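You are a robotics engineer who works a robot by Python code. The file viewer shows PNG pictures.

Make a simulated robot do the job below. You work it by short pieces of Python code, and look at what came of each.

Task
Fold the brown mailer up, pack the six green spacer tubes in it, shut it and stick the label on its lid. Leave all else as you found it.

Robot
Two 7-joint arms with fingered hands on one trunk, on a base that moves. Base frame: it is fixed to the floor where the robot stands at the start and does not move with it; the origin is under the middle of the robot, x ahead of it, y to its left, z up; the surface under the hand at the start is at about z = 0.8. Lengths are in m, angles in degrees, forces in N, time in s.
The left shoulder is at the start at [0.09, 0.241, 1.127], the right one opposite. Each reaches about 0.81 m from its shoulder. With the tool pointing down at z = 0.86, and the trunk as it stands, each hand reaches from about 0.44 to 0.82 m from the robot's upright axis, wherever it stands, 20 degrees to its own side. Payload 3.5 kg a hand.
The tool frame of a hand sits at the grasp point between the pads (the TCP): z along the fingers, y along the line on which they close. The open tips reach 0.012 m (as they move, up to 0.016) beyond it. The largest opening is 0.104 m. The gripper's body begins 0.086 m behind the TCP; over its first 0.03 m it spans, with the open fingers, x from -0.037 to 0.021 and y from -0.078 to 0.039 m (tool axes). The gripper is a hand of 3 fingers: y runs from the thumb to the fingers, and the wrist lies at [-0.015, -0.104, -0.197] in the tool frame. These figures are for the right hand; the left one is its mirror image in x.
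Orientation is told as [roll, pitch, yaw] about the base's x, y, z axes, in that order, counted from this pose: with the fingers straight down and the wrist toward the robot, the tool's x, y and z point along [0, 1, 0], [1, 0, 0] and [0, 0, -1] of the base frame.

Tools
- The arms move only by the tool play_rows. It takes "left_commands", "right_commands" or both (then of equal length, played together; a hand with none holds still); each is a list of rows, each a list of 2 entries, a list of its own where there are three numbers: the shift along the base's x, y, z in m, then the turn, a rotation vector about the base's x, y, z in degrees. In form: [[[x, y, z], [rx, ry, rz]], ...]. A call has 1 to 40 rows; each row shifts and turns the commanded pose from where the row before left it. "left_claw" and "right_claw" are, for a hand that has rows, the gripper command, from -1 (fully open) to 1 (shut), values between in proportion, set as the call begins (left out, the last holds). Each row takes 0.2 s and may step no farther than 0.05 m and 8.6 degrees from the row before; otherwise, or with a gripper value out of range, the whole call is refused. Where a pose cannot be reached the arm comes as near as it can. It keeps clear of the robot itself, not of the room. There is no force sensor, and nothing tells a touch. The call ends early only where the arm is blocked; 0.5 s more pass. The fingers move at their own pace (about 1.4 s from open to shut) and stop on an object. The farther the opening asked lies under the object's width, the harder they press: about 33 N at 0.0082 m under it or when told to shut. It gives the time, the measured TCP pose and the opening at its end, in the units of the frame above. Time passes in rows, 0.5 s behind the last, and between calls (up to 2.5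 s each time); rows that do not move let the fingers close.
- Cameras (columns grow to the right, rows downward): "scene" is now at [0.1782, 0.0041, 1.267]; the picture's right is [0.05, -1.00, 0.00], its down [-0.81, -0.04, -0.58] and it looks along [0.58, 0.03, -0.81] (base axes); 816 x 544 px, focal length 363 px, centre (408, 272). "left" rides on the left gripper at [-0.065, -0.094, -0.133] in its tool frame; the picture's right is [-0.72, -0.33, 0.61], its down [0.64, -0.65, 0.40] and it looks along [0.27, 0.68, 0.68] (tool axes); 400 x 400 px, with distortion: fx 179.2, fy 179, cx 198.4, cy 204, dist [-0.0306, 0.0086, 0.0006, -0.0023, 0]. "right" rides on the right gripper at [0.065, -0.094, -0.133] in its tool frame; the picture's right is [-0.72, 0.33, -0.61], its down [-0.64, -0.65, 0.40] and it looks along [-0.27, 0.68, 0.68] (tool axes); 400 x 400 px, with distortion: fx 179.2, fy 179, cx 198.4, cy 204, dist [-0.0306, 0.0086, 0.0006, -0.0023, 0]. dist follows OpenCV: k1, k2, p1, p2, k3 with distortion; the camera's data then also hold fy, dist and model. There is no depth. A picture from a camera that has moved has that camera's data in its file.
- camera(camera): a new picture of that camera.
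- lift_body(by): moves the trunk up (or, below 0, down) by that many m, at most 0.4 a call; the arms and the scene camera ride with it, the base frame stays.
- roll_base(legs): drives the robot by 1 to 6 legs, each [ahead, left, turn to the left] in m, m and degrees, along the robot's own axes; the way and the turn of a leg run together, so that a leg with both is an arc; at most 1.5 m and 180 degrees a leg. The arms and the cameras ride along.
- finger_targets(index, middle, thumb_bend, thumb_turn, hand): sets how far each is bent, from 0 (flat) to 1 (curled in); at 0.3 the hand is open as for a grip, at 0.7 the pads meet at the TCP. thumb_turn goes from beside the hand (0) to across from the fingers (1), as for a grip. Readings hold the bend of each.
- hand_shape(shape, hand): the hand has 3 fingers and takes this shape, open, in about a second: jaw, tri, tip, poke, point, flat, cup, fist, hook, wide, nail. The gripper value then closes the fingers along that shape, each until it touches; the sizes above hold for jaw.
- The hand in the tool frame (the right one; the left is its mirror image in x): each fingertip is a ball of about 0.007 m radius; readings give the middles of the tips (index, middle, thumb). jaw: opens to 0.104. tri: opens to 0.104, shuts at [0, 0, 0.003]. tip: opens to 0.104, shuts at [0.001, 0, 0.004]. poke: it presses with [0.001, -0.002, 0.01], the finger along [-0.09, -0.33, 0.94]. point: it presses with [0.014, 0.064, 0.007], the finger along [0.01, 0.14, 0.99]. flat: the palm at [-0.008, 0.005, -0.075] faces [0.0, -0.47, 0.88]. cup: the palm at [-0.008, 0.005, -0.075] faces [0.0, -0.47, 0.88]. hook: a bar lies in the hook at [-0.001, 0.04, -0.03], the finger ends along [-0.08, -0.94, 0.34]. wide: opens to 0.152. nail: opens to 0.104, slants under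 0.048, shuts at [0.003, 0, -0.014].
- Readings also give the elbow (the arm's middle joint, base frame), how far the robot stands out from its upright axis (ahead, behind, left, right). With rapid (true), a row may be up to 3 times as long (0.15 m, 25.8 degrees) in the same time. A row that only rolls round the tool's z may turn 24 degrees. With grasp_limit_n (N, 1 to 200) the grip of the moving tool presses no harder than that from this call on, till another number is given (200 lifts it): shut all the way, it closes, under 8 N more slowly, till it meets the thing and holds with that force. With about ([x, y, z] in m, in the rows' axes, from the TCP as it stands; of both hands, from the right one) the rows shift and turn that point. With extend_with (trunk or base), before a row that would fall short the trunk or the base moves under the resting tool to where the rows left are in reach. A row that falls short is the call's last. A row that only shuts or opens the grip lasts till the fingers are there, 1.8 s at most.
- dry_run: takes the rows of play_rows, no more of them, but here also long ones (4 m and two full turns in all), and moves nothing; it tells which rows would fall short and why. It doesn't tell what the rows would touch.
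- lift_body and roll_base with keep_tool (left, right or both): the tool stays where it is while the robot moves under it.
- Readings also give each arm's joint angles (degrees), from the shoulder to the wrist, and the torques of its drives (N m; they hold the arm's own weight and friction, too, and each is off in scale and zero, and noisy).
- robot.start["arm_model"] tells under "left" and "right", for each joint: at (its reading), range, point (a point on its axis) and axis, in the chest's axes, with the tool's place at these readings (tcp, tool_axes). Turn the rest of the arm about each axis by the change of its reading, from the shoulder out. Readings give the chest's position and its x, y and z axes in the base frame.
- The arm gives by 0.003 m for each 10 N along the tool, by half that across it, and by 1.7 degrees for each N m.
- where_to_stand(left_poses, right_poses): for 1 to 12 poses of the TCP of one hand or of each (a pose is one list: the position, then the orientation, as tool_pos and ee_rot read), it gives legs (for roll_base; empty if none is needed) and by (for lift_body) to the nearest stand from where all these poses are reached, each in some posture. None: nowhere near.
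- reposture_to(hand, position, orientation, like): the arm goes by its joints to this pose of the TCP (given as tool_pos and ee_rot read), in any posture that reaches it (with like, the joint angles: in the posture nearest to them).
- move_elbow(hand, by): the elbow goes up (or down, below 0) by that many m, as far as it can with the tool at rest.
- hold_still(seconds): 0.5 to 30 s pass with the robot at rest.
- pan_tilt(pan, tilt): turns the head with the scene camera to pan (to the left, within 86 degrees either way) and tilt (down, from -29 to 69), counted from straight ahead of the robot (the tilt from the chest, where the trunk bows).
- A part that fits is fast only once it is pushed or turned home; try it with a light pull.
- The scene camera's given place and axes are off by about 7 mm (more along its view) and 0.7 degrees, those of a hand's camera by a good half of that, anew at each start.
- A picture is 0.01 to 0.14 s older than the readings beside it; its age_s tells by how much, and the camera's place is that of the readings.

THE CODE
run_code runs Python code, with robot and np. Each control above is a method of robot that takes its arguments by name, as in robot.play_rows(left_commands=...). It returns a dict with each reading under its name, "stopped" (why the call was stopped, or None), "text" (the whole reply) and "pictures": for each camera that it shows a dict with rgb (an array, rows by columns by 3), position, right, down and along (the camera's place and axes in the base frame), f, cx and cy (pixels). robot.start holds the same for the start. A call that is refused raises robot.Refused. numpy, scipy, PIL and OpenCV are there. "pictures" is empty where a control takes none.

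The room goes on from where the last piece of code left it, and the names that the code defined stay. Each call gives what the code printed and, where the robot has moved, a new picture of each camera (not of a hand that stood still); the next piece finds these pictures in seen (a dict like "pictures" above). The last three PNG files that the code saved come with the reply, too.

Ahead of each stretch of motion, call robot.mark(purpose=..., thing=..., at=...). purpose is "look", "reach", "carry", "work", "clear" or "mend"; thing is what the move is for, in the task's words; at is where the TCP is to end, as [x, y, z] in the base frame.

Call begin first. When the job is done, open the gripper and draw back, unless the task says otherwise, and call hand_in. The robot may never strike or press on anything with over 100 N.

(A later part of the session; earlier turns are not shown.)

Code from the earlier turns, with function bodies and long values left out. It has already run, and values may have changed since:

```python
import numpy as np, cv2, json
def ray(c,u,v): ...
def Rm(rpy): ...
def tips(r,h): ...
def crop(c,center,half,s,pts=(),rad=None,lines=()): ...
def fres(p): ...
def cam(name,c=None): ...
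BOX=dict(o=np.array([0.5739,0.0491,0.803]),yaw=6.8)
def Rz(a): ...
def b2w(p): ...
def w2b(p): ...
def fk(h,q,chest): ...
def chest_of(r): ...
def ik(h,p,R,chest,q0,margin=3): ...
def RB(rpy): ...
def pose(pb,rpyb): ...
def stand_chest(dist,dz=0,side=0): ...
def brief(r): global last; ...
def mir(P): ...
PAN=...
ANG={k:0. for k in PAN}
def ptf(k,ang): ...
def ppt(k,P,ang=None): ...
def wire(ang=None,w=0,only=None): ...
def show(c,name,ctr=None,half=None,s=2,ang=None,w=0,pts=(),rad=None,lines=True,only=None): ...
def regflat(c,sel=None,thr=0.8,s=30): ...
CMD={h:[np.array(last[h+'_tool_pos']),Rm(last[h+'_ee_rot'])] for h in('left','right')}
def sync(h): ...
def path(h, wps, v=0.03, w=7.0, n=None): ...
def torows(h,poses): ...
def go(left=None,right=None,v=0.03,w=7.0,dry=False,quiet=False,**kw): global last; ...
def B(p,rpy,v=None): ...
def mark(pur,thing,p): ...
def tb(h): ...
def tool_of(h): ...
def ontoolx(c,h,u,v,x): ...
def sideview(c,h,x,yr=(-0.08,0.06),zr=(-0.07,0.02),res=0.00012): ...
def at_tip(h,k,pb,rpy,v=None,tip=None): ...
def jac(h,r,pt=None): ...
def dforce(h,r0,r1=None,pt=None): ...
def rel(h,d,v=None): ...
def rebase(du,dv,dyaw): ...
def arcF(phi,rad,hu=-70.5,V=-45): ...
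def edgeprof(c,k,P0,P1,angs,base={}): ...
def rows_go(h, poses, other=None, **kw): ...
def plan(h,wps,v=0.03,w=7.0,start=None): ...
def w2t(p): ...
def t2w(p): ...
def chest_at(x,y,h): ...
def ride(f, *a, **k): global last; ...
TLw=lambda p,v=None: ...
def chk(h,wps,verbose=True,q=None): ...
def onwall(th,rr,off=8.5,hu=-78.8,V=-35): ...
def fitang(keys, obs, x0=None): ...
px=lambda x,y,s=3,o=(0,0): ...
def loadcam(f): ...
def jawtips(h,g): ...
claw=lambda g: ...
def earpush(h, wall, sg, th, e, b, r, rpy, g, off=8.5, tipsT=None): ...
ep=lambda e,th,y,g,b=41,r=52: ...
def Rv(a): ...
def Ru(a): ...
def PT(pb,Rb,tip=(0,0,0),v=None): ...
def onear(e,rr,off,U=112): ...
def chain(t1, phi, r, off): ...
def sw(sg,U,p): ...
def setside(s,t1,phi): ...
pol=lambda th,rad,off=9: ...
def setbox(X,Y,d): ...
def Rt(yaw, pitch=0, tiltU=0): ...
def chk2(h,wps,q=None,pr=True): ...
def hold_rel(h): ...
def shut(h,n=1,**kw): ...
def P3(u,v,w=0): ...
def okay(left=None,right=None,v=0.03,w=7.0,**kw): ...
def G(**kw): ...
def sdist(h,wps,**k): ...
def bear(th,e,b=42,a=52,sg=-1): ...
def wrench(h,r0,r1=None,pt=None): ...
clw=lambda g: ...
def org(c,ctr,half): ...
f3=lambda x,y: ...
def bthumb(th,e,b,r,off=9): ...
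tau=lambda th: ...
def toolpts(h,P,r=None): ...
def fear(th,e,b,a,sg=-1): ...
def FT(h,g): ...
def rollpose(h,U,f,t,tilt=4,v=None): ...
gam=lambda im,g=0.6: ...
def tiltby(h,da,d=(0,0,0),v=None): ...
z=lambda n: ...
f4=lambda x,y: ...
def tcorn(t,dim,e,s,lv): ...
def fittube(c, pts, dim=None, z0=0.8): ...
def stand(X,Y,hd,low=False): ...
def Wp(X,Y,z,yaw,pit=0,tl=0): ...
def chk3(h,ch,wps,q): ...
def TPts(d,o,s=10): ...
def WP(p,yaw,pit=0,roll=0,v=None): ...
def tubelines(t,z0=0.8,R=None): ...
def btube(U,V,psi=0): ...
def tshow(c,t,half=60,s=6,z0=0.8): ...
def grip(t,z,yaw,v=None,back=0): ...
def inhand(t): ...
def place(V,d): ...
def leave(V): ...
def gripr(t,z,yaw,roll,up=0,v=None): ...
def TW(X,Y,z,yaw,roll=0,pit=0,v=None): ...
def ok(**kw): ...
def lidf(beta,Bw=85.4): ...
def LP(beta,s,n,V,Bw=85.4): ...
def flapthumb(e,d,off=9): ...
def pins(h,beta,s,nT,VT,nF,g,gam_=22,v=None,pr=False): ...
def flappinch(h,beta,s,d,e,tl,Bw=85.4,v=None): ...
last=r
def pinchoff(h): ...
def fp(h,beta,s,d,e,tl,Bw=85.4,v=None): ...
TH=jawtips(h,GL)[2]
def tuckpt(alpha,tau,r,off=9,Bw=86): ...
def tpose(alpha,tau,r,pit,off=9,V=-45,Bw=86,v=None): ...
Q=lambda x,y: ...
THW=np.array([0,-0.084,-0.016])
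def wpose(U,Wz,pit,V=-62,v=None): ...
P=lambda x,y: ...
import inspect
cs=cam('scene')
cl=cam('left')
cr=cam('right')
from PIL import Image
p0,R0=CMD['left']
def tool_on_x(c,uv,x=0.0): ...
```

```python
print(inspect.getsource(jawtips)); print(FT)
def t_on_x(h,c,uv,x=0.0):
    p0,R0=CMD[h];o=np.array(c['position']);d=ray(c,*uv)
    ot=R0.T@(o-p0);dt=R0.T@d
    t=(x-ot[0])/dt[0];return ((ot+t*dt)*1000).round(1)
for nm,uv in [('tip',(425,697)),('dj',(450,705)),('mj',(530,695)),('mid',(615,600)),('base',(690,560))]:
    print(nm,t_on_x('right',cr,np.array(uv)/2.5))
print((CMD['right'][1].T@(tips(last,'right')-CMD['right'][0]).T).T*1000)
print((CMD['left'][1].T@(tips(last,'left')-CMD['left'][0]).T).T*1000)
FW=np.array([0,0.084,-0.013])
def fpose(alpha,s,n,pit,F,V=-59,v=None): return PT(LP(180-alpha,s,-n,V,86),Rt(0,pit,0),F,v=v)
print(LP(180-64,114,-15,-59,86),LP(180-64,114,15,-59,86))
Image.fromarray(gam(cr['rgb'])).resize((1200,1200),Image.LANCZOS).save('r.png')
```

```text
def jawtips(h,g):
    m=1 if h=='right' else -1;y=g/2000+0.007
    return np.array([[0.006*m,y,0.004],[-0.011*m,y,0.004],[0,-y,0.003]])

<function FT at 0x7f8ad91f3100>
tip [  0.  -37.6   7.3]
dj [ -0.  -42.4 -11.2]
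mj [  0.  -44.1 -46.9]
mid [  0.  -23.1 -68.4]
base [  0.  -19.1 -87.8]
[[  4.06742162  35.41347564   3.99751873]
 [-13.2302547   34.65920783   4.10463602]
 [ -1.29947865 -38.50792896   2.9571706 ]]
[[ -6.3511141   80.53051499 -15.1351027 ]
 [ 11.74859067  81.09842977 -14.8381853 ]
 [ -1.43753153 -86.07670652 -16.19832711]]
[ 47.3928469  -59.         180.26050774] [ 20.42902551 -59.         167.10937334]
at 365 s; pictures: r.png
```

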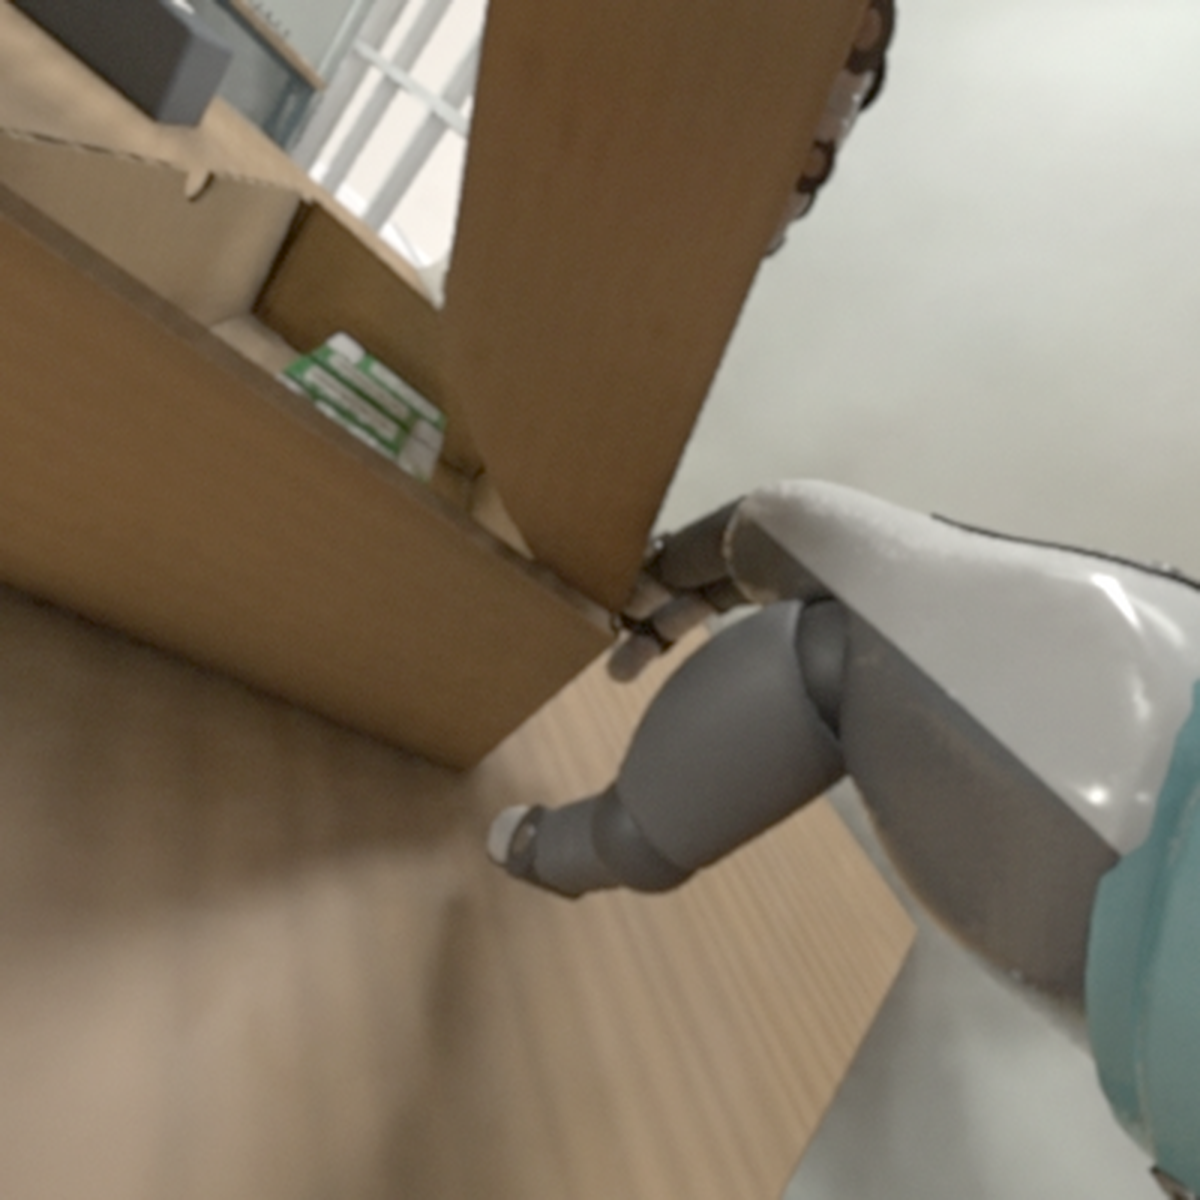

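```python
FJ=np.array([0,0.059,0.004]); FW=np.array([0,0.083,-0.014])
def fpose(alpha,s,n,pit,F,V=-59,v=None): return PT(LP(180-alpha,s,-n,V,86),Rt(0,pit,0),F,v=v)
def solve(tau,c=None,r=None,n=8.5,pre=0.0,Fy=(59,4),Ty=(-60,2)):
    # lid frame: x away from hinge (origin tuck hinge), y outward. returns d, jaw angle
    t=np.radians(tau);e=np.array([np.cos(t),-np.sin(t)]);no=np.array([np.sin(t),np.cos(t)])
    if r is None:
        P=67*e+0.75*no; q=np.array([Ty[0]+7.5+0.2*c+pre,Ty[1]-c])
    else:
        P=r*e+(8.5-pre)*no; q=np.array(Ty,float)
    dq=q-np.array(Fy);L=np.linalg.norm(dq);dy=n-P[1];dx=np.sqrt(L*L-dy*dy)
    ang=np.degrees(np.arctan2(dy,dx))+np.degrees(np.arctan2(-dq[1],-dq[0]))
    return dx-P[0],ang
for tau,c,r in [(26,12,None),(35,12,None),(45,12,None),(55,12,None),(65,12,None),(76,6,None),(82,0,None),(86,None,62),(94,None,52),(100,None,47),(100,None,40)]:
    print(tau,c,r,np.round(solve(tau,c,r),1))
A=[fpose(58,121,9,4,FW),fpose(48,124,8.5,7,FW),fpose(36,122,8.5,9,FW)]
print(ok(left=A,v=0.02)); chk2('left',A)
def jp(alpha,tau,c=None,r=None,n=8.5,pre=0,v=None):
    d,ang=solve(tau,c,r,n,pre);return fpose(alpha,154-d,n,alpha-ang,FJ,v=v)
C=[jp(36,26,12,pre=-5),jp(36,45,12),jp(36,65,12),jp(36,76,6),jp(36,86,r=62),jp(35,94,r=52),jp(33,100,r=47),jp(25,100,r=47),jp(19,100,r=40)]
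print(chk2('left',C)); print(ok(left=A+C,v=0.03))
```

```text
26 12 None [43.  27.1]
35 12 None [44.5 32.2]
45 12 None [47.1 37.5]
55 12 None [51.2 42.2]
65 12 None [56.7 46.1]
76 6 None [65.8 45.7]
82 0 None [72.7 43.1]
86 None 62 [83.6 36.8]
94 None 52 [97.4 31.8]
100 None 47 [104.7  29.2]
100 None 40 [106.9  25.5]
(True, '')
    l [-56. -59. 170.] [109.   6. -97. 108.  66. -89. 105.] 0.0 elb [0.19 0.55 0.42]
    l [-77. -59. 165.] [109.   6. -97. 110.  68. -90. 106.] 0.0 elb [0.19 0.55 0.41]
    l [-94. -59. 149.] [107.   5. -97. 112.  68. -90. 109.] 0.0 elb [0.19 0.55 0.4 ]
    l [-54. -59. 155.] [107.   6. -97. 104.  69. -87. 100.] 0.0 elb [0.2  0.55 0.4 ]
    l [-57. -59. 143.] [ 107.    5. -102.  112.   57.  -90.  111.] 0.0 elb [0.19 0.54 0.4 ]
    l [-49. -59. 129.] [ 106.    2. -107.  114.   46.  -93.  118.] 0.0 elb [0.19 0.53 0.39]
    l [-41. -59. 124.] [ 105.    3. -108.  112.   46.  -91.  117.] 0.0 elb [0.19 0.53 0.39]
    l [-27. -59. 123.] [ 104.    5. -104.  105.   54.  -85.  107.] 0.0 elb [0.19 0.55 0.39]
    l [-16. -59. 118.] [ 104.    6. -103.  101.   58.  -82.  101.] 0.0 elb [0.2  0.55 0.38]
    l [-11. -59. 113.] [ 103.    5. -103.   99.   58.  -81.  100.] 0.0 elb [0.2  0.55 0.38]
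    l [-16. -59.  99.] [ 102.    4. -107.  104.   48.  -84.  109.] 0.0 elb [0.19 0.54 0.37]
    l [-17. -59.  92.] [ 101.    4. -109.  105.   45.  -85.  112.] 0.0 elb [0.19 0.54 0.37]
[np.float64(0.0), np.float64(0.0), np.float64(0.0), np.float64(0.0), np.float64(0.0), np.float64(0.0), np.float64(0.0), np.float64(0.0), np.float64(0.0)]
(True, '')
at 365 s; pictures: scene
```

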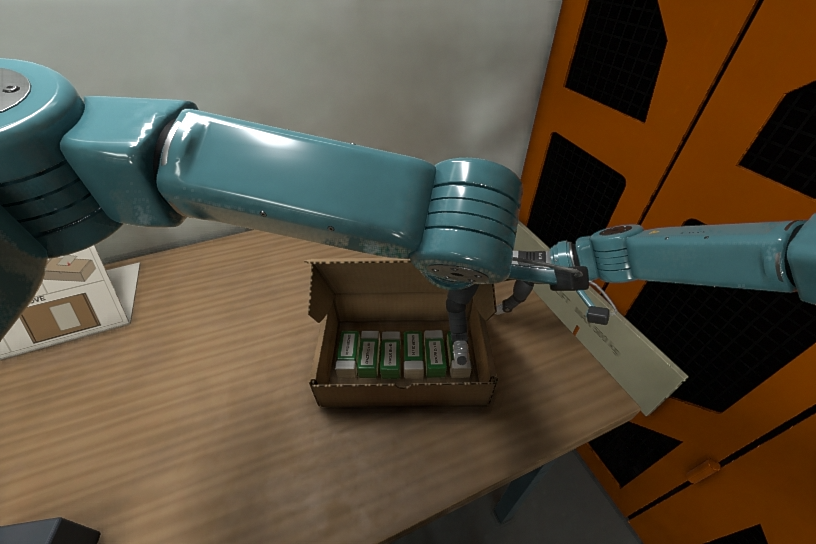

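```python
mark('work','lid of the mailer',A[-1][0])
rA0=last
G(left=A,v=0.014)
print(tb('left'),dforce('left',rA0))
cs=cam('scene'); cl=cam('left'); cr=cam('right')
ANG['lid']=180-86-36
show(cs,'s.png',(0,0,0.09),(150,130),4,only=['lid','tuck','F'])
show(cl,'l.png',None,None,2.5,only=['lid','tuck','F'])
show(cr,'r.png',None,None,2.5,only=['lid','tuck','F','dR'])
```

```text
t 366.4 stopped None
  left pos [0.4995, -0.0101, 0.9529] box [-94.8 -58.7 149.9] rot [-0.4, 8.4, -3.3] w 0.1516 wide [0.14, 0.16, 0.0, 1.0] q [106.7, 5.6, -97.5, 112.6, 67.2, -89.7, 109.5] elb [0.491, 0.2783, 1.2059]
  right pos [0.6793, -0.0962, 0.846] box [  89.7 -134.3   43. ] rot [0.0, -25.0, 70.9] w 0.0575 jaw [0.48, 0.48, 0.48, 1.0] q [96.8, 31.6, -128.8, 65.3, 16.3, 39.8, 65.2] elb [0.4153, -0.3388, 1.1415]
  err left [-0.8  0.3  0.9] [-0.4 -0.6  0.1]
[[ -11.1  -64.3  151.5]
 [ -10.5  -47.3  151.4]
 [-175.8  -59.1  176.6]] [-3.1  0.4 -3.2]
Traceback (most recent call last):
  File "code172", line 8, in <module>
    show(cl,'l.png',None,None,2.5,only=['lid','tuck','F'])
    ~~~~^^^^^^^^^^^^^^^^^^^^^^^^^^^^^^^^^^^^^^^^^^^^^^^^^^
  File "code12", line 39, in show
    im=crop(c,q,half or (W//2,H//2),s,pts,rad,wire(ang,w,only) if lines else ())
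  File "code5", line 10, in crop
    im=np.array(Image.fromarray(c['rgb']).crop((u0,v0,u0+2*half[0],v0+2*half[1])).resize((2*half[0]*s,2*half[1]*s),Image.BICUBIC))
                ~~~~~~~~~~~~~~~~~~~~~~~~~~~~~~~~~~~~~~~~~~~~~~~~~~~~~~~~~~~~~~~~~~~~~~~~^^^^^^^^^^^^^^^^^^^^^^^^^^^^^^^^^^^^^^^^^
TypeError: 'float' object cannot be interpreted as an integer
at 366 s; pictures: scene, left, s.png
```

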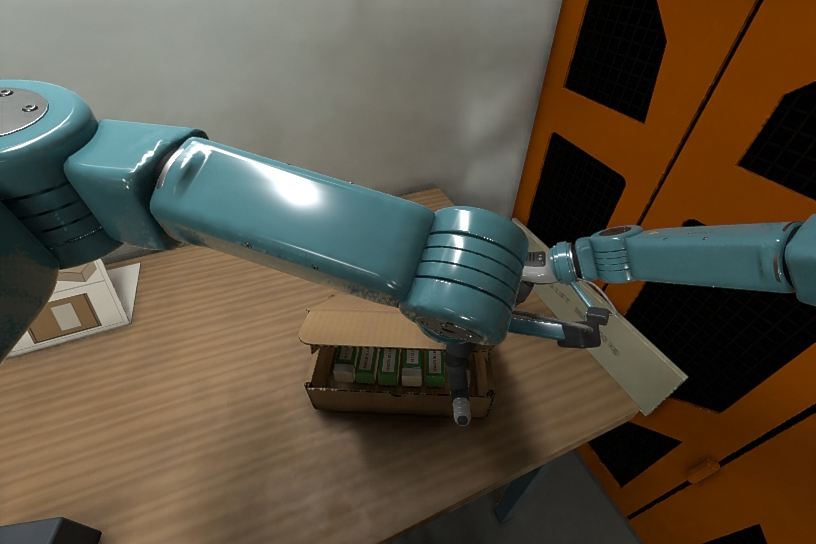

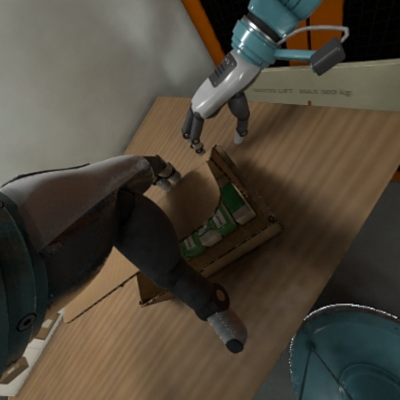

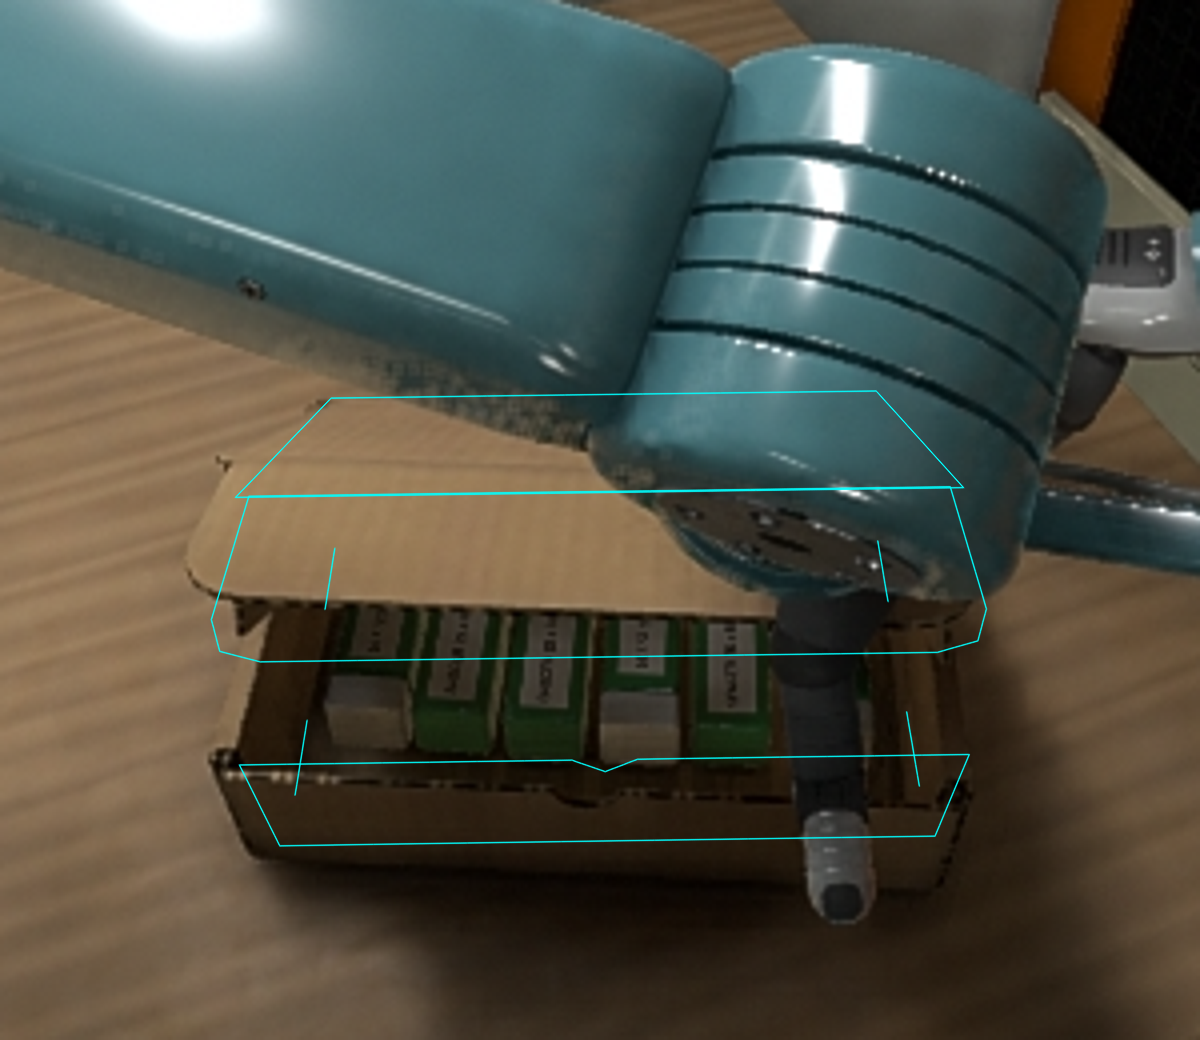

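```python
print({k:PAN[k] for k in ['lid','tuck','F']})
Image.fromarray(gam(np.array(Image.fromarray(cl['rgb']).crop((40,110,320,390)).resize((1400,1400),Image.BICUBIC)))).save('l.png')
Image.fromarray(gam(np.array(Image.fromarray(cr['rgb']).resize((1200,1200),Image.BICUBIC)))).save('r.png')
Image.fromarray(gam(np.array(Image.fromarray(cs['rgb']).crop((280,270,520,440)).resize((1440,1020),Image.BICUBIC)))).save('s.png')
```

```text
{'lid': ([(151.7, -114), (305.7, -114), (305.7, 114), (151.7, 114)], 'B', (151.7, 0), (0, -1)), 'tuck': ([(305.7, -110), (358, -110), (370, -105), (374, -93), (374, 93), (370, 105), (358, 110), (305.7, 110)], 'lid', (305.7, 0), (0, -1)), 'F': ([(-78.8, -122.3), (-151.7, -122.3), (-151.7, -11), (-142, 0), (-151.7, 11), (-151.7, 122.3), (-78.8, 122.3)], 'base', (-78.8, 0), (0, 1))}
at 366 s; pictures: l.png, r.png, s.png
```

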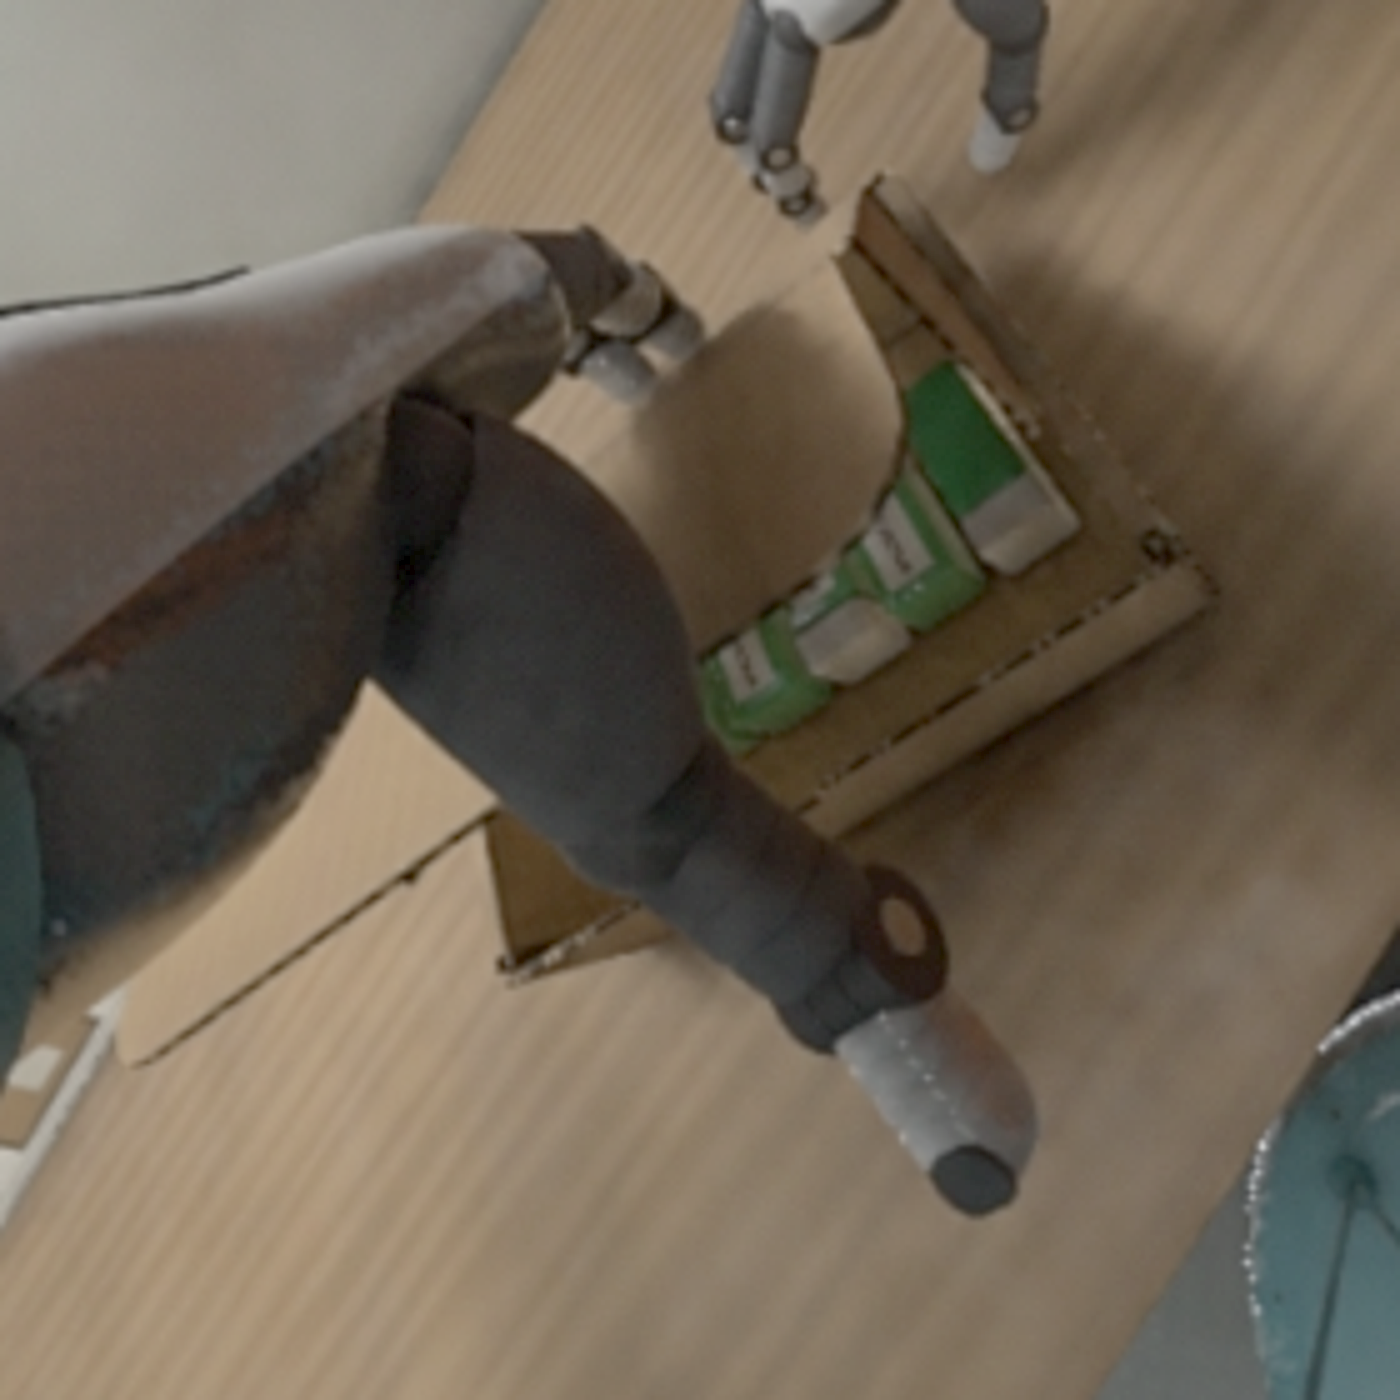

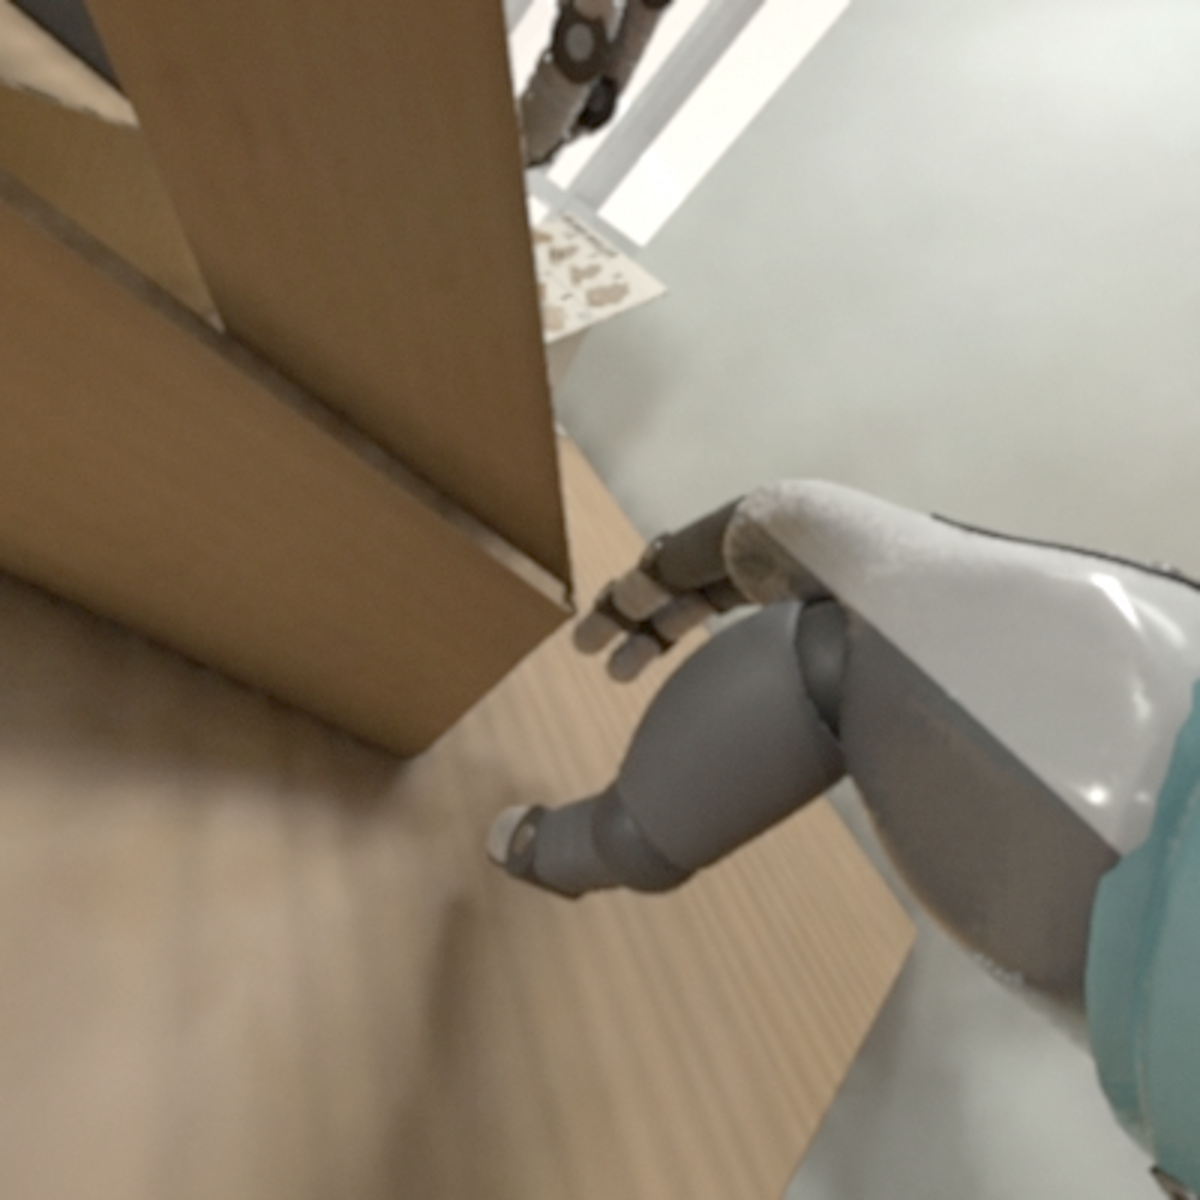

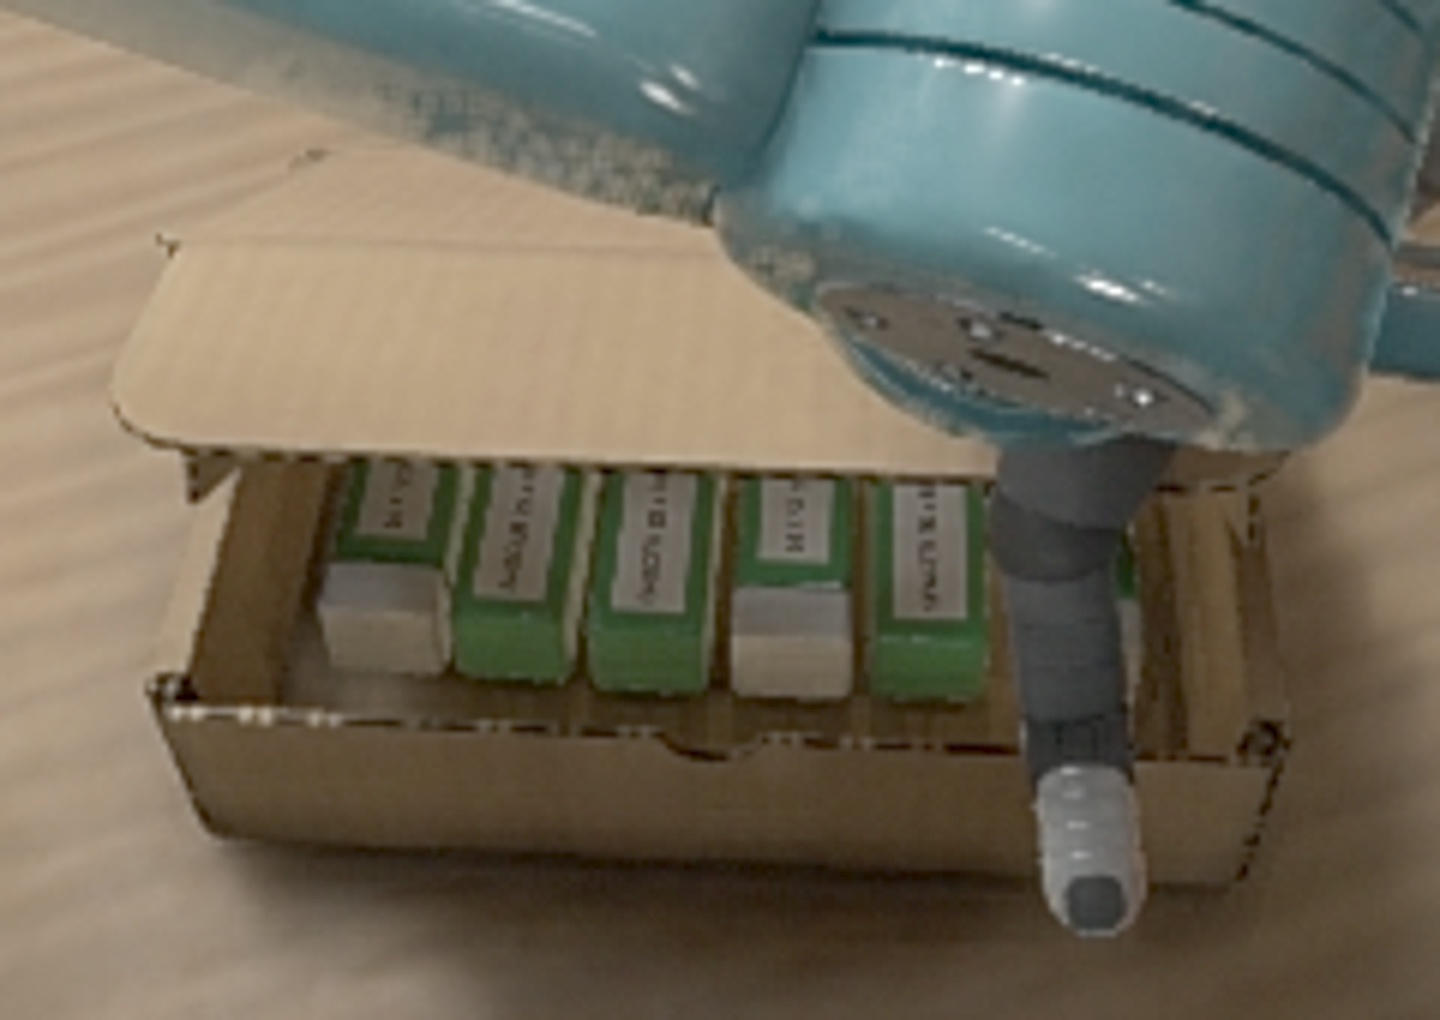

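```python
S=lambda u,v:np.array([280+(u+.5)/6-.5,270+(v+.5)/6-.5]); L=lambda u,v:np.array([40+(u+.5)/5-.5,110+(v+.5)/5-.5]); Rr=lambda u,v:np.array([(u+.5)/3-.5,(v+.5)/3-.5])
obs=[(cs,'F',(-151.7,122.3,0),S(165,712)),(cs,'F',(-151.7,-122.3,0),S(1278,762)),(cs,'F',(-142,0,0),S(712,755)),
(cs,'lid',(305.7,114,0),S(160,238)),(cs,'lid',(151.7,114,0),S(320,155)),(cs,'tuck',(374,93,0),S(175,447)),(cs,'tuck',(374,-93,0),S(1235,488)),
(cl,'F',(-151.7,122.3,0),L(515,978)),(cl,'F',(-151.7,-122.3,0),L(1188,555)),(cl,'lid',(305.7,-114,0),L(835,255)),(cl,'lid',(151.7,-114,0),L(872,182)),(cl,'tuck',(374,93,0),L(150,1060)),
(cr,'lid',(151.7,-114,0),Rr(570,590))]
x,res=fitang(['du','dv','dyaw','lid','tuck'],obs,[-10,0,-3,50,26]);print(x,res.reshape(-1,2).tolist())
x2,res=fitang(['du','dv','dyaw','lid','tuck','B','F'],obs,[-10,0,-3,50,26,86,85]);print(x2,res.reshape(-1,2).tolist())
rebase(x['du'],x['dv'],x['dyaw']);ANG['lid']=x['lid'];ANG['tuck']=x['tuck']
print(BOX,tb('left'),tb('right'))
show(cs,'s.png',(0,0,0.09),(130,100),5,only=['lid','tuck','F','dL','dR','sL','sR'])
show(cl,'l.png',(180,250),(140,140),4,only=['lid','tuck','F','dL','dR','sL','sR'])
show(cr,'r.png',None,None,3,only=['lid','tuck','F','dR','sR']);
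```

```text
{'du': np.float64(-11.8), 'dv': np.float64(0.5), 'dyaw': np.float64(-3.4), 'lid': np.float64(51.9), 'tuck': np.float64(25.3)} [[-0.3, 0.6], [-0.5, -0.1], [0.5, 0.1], [1.1, -0.2], [3.7, 0.9], [-0.4, 0.5], [-2.0, 0.1], [-0.3, 1.1], [-3.5, 1.1], [2.4, -2.9], [-1.6, 2.6], [-0.7, 1.3], [-0.3, 2.4]]
{'du': np.float64(-6.5), 'dv': np.float64(0.2), 'dyaw': np.float64(-3.4), 'lid': np.float64(47.7), 'tuck': np.float64(25.4), 'B': np.float64(90.2), 'F': np.float64(80.7)} [[-0.2, 0.7], [-0.6, 0.0], [0.5, -0.3], [1.1, -0.2], [3.7, 0.8], [-0.5, 0.6], [-2.0, 0.1], [-0.1, 1.0], [-3.4, 1.2], [2.4, -2.9], [-1.6, 2.6], [-0.8, 1.4], [-0.2, 2.3]]
{'o': array([0.58577072, 0.04424737, 0.803     ]), 'yaw': np.float64(-6.7)} [[   4.6  -64.7  151.5]
 [   4.2  -47.7  151.4]
 [-160.1  -69.2  176.6]] [[ 111.5  -93.6   54.6]
 [ 128.3  -97.9   54.2]
 [ 102.5 -160.8   24.6]]
at 366 s; pictures: s.png, l.png, r.png
```

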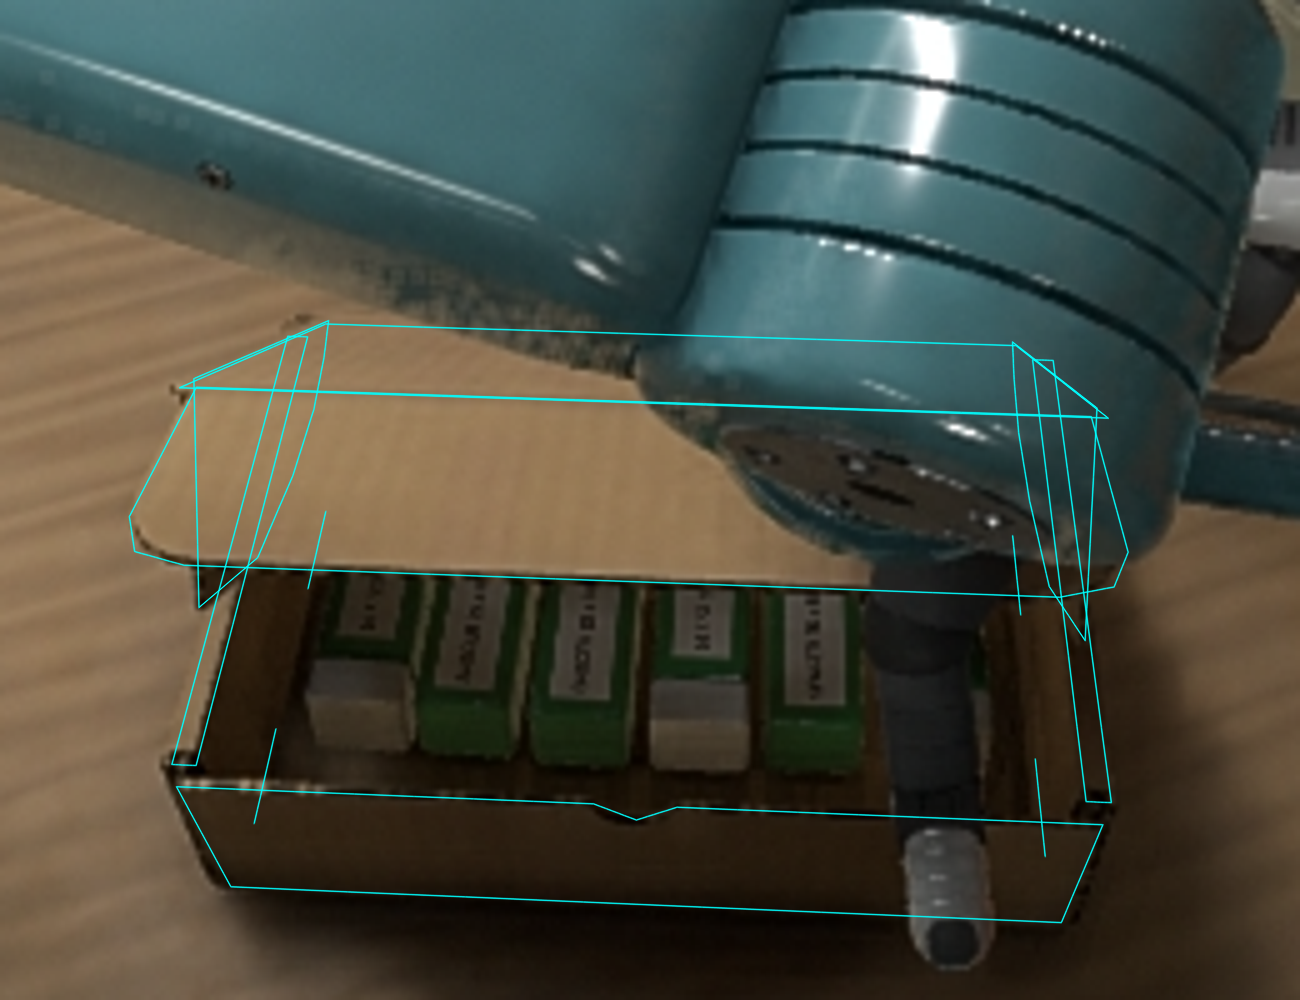

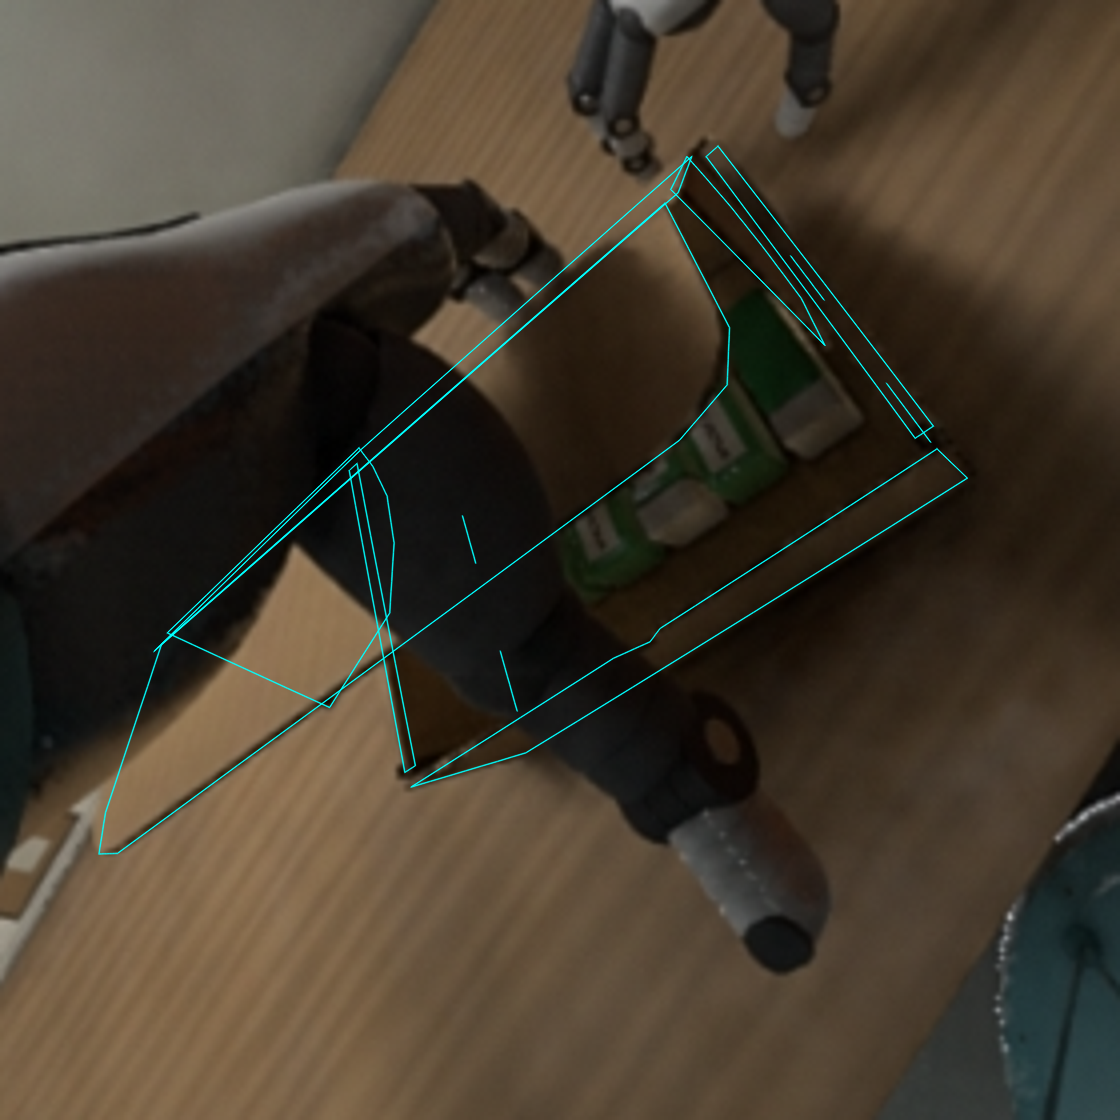

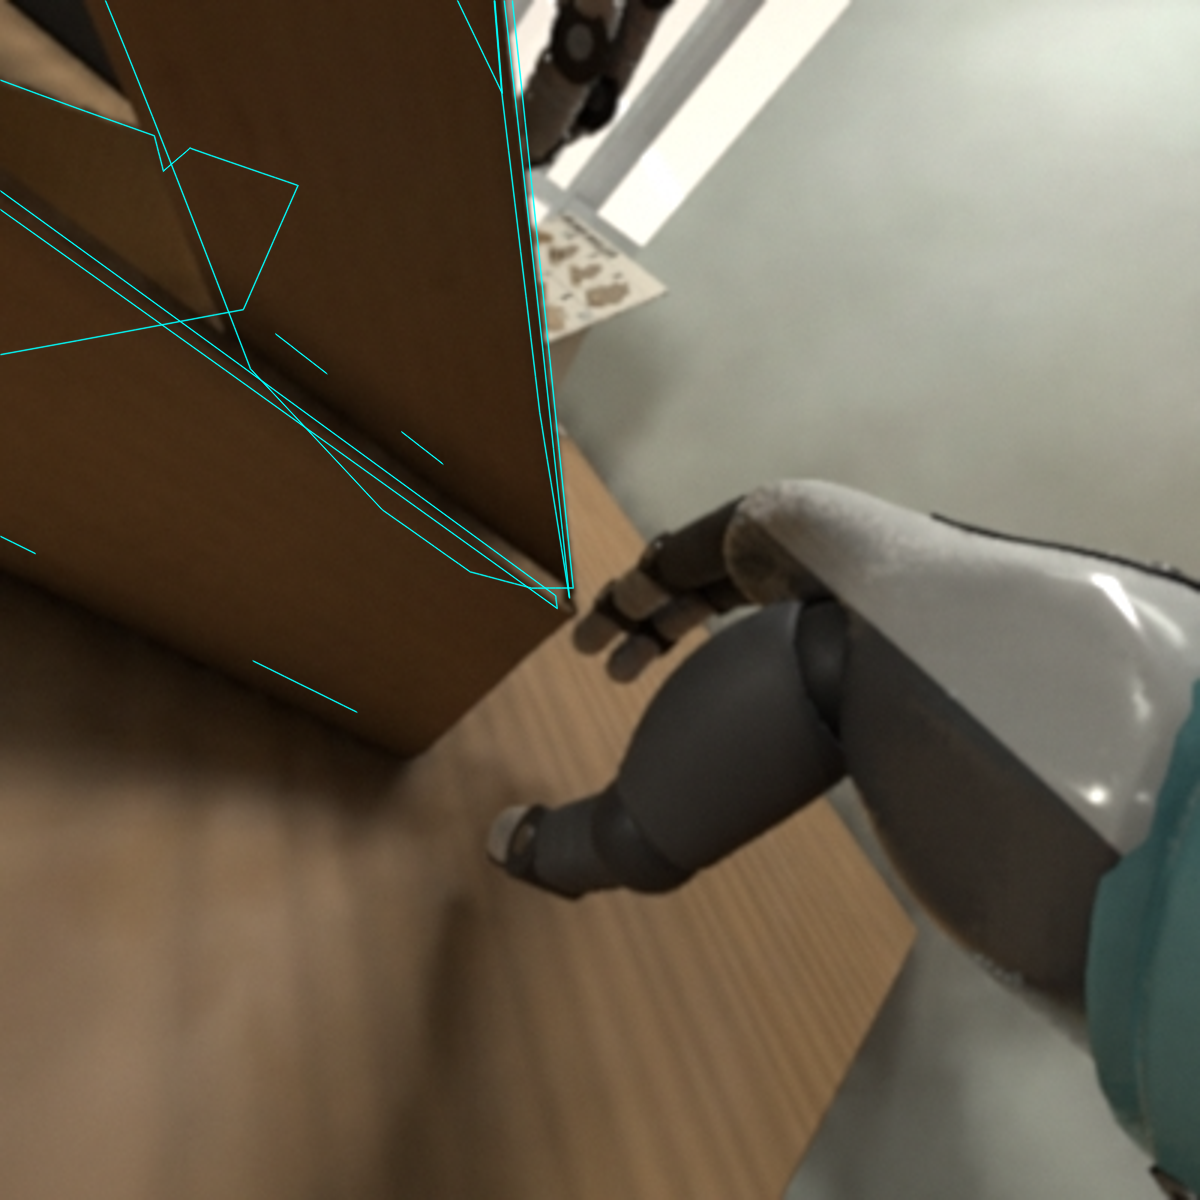

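```python
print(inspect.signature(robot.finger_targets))
r=robot.finger_targets(thumb_bend=0.3,hand='left');brief(r)
def ttips(h):
    R=Rm(last[h+'_ee_rot']);return ((tips(last,h)-np.array(last[h+'_tool_pos']))@R*1000).round(1)
print(ttips('left'))
cl=cam('left')
Image.fromarray(gam(cl['rgb'])).resize((1200,1200),Image.LANCZOS).save('l.png')
```

```text
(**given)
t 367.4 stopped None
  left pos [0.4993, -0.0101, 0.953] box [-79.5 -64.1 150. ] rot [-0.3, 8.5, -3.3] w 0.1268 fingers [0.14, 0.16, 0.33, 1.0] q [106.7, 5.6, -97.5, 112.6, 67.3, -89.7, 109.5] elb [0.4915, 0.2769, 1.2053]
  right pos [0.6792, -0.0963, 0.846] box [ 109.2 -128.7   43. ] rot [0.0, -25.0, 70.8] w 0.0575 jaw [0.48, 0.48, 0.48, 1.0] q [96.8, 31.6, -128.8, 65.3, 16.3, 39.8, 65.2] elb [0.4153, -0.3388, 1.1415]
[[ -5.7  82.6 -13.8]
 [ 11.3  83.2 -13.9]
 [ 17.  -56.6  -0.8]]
at 367 s; pictures: scene, left, l.png
```

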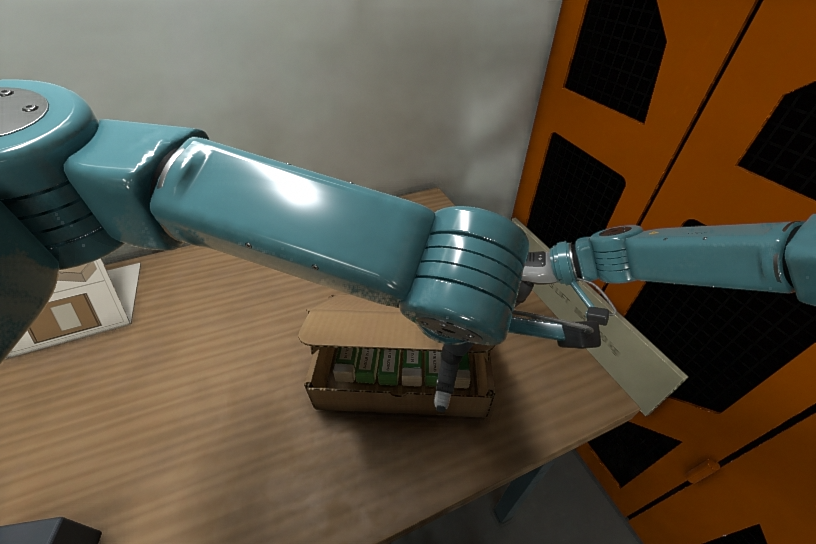

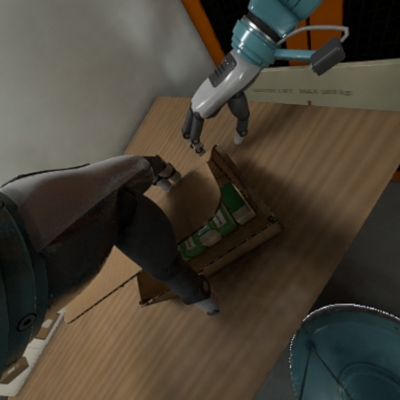

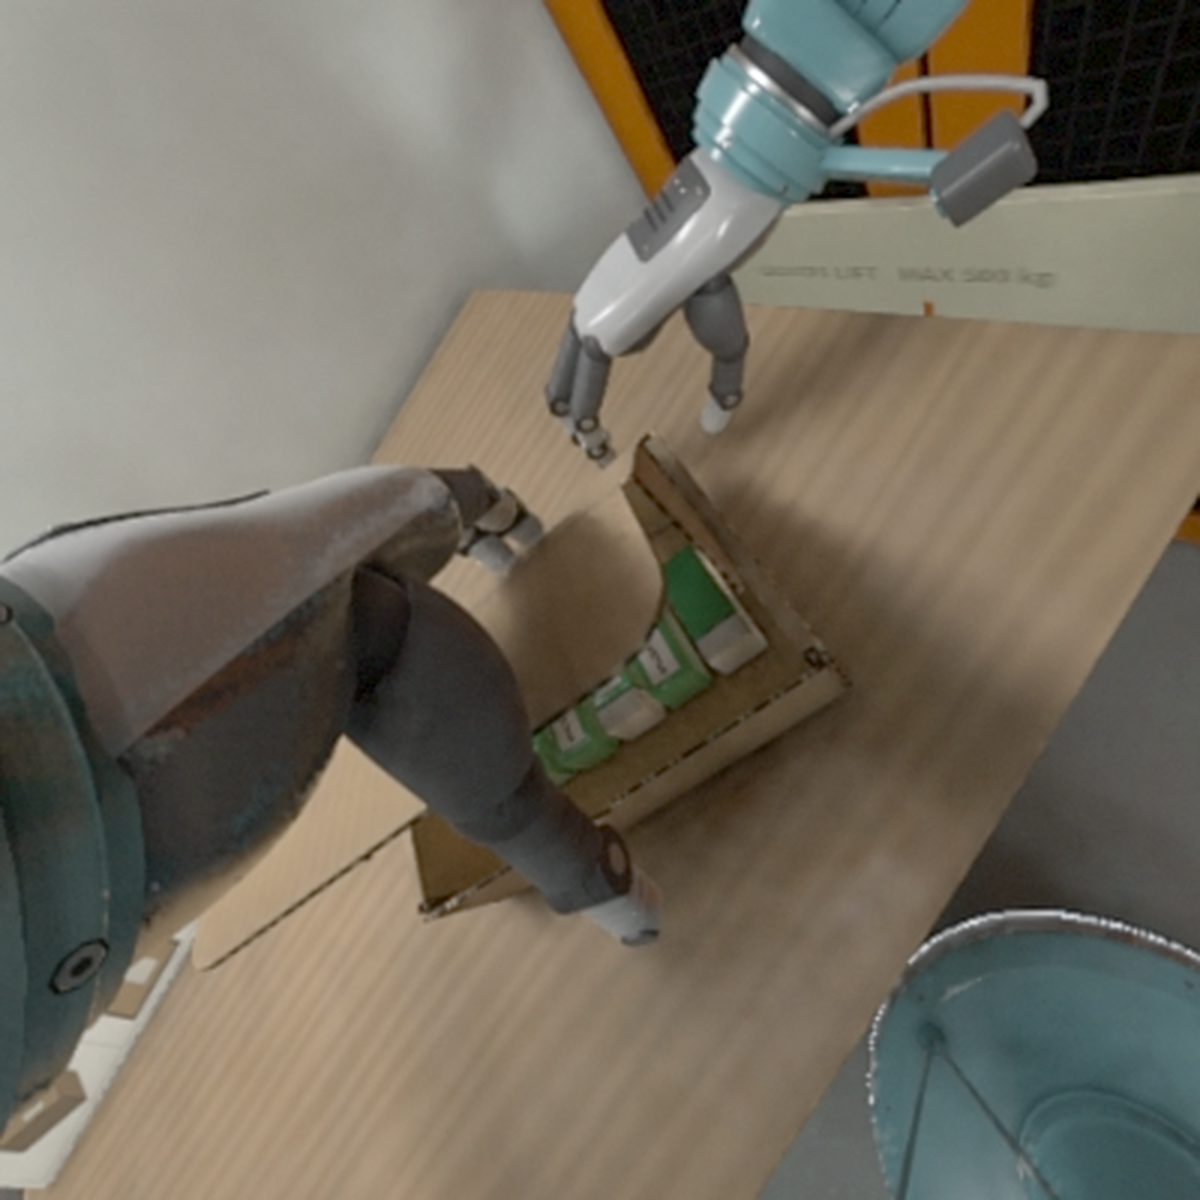

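```python
cs=cam('scene');cl=cam('left')
R=Rm(last['left_ee_rot']);p=np.array(last['left_tool_pos'])
def tl(q): return p+R@np.array(q)/1000
chain=[(17,-56.6,-0.8),(12,-54,-17),(4,-47,-48)]
a=crop(cl,(190,280),(60,60),9,pts=[tl(q) for q in chain],rad=0.008)
b=crop(cs,(445,380),(45,45),12,pts=[tl(q) for q in chain],rad=0.008)
Image.fromarray(gam(np.hstack([a,b]))).save('l.png')
print(np.array(robot.start['arm_model']['left']['joints'][5]['range']) if 'joints' in robot.start['arm_model']['left'] else robot.start['arm_model']['left'].keys())
```

```text
dict_keys(['at', 'range', 'point', 'axis', 'slides', 'tcp', 'tool_axes'])
at 367 s; pictures: none, as the robot has not moved
```

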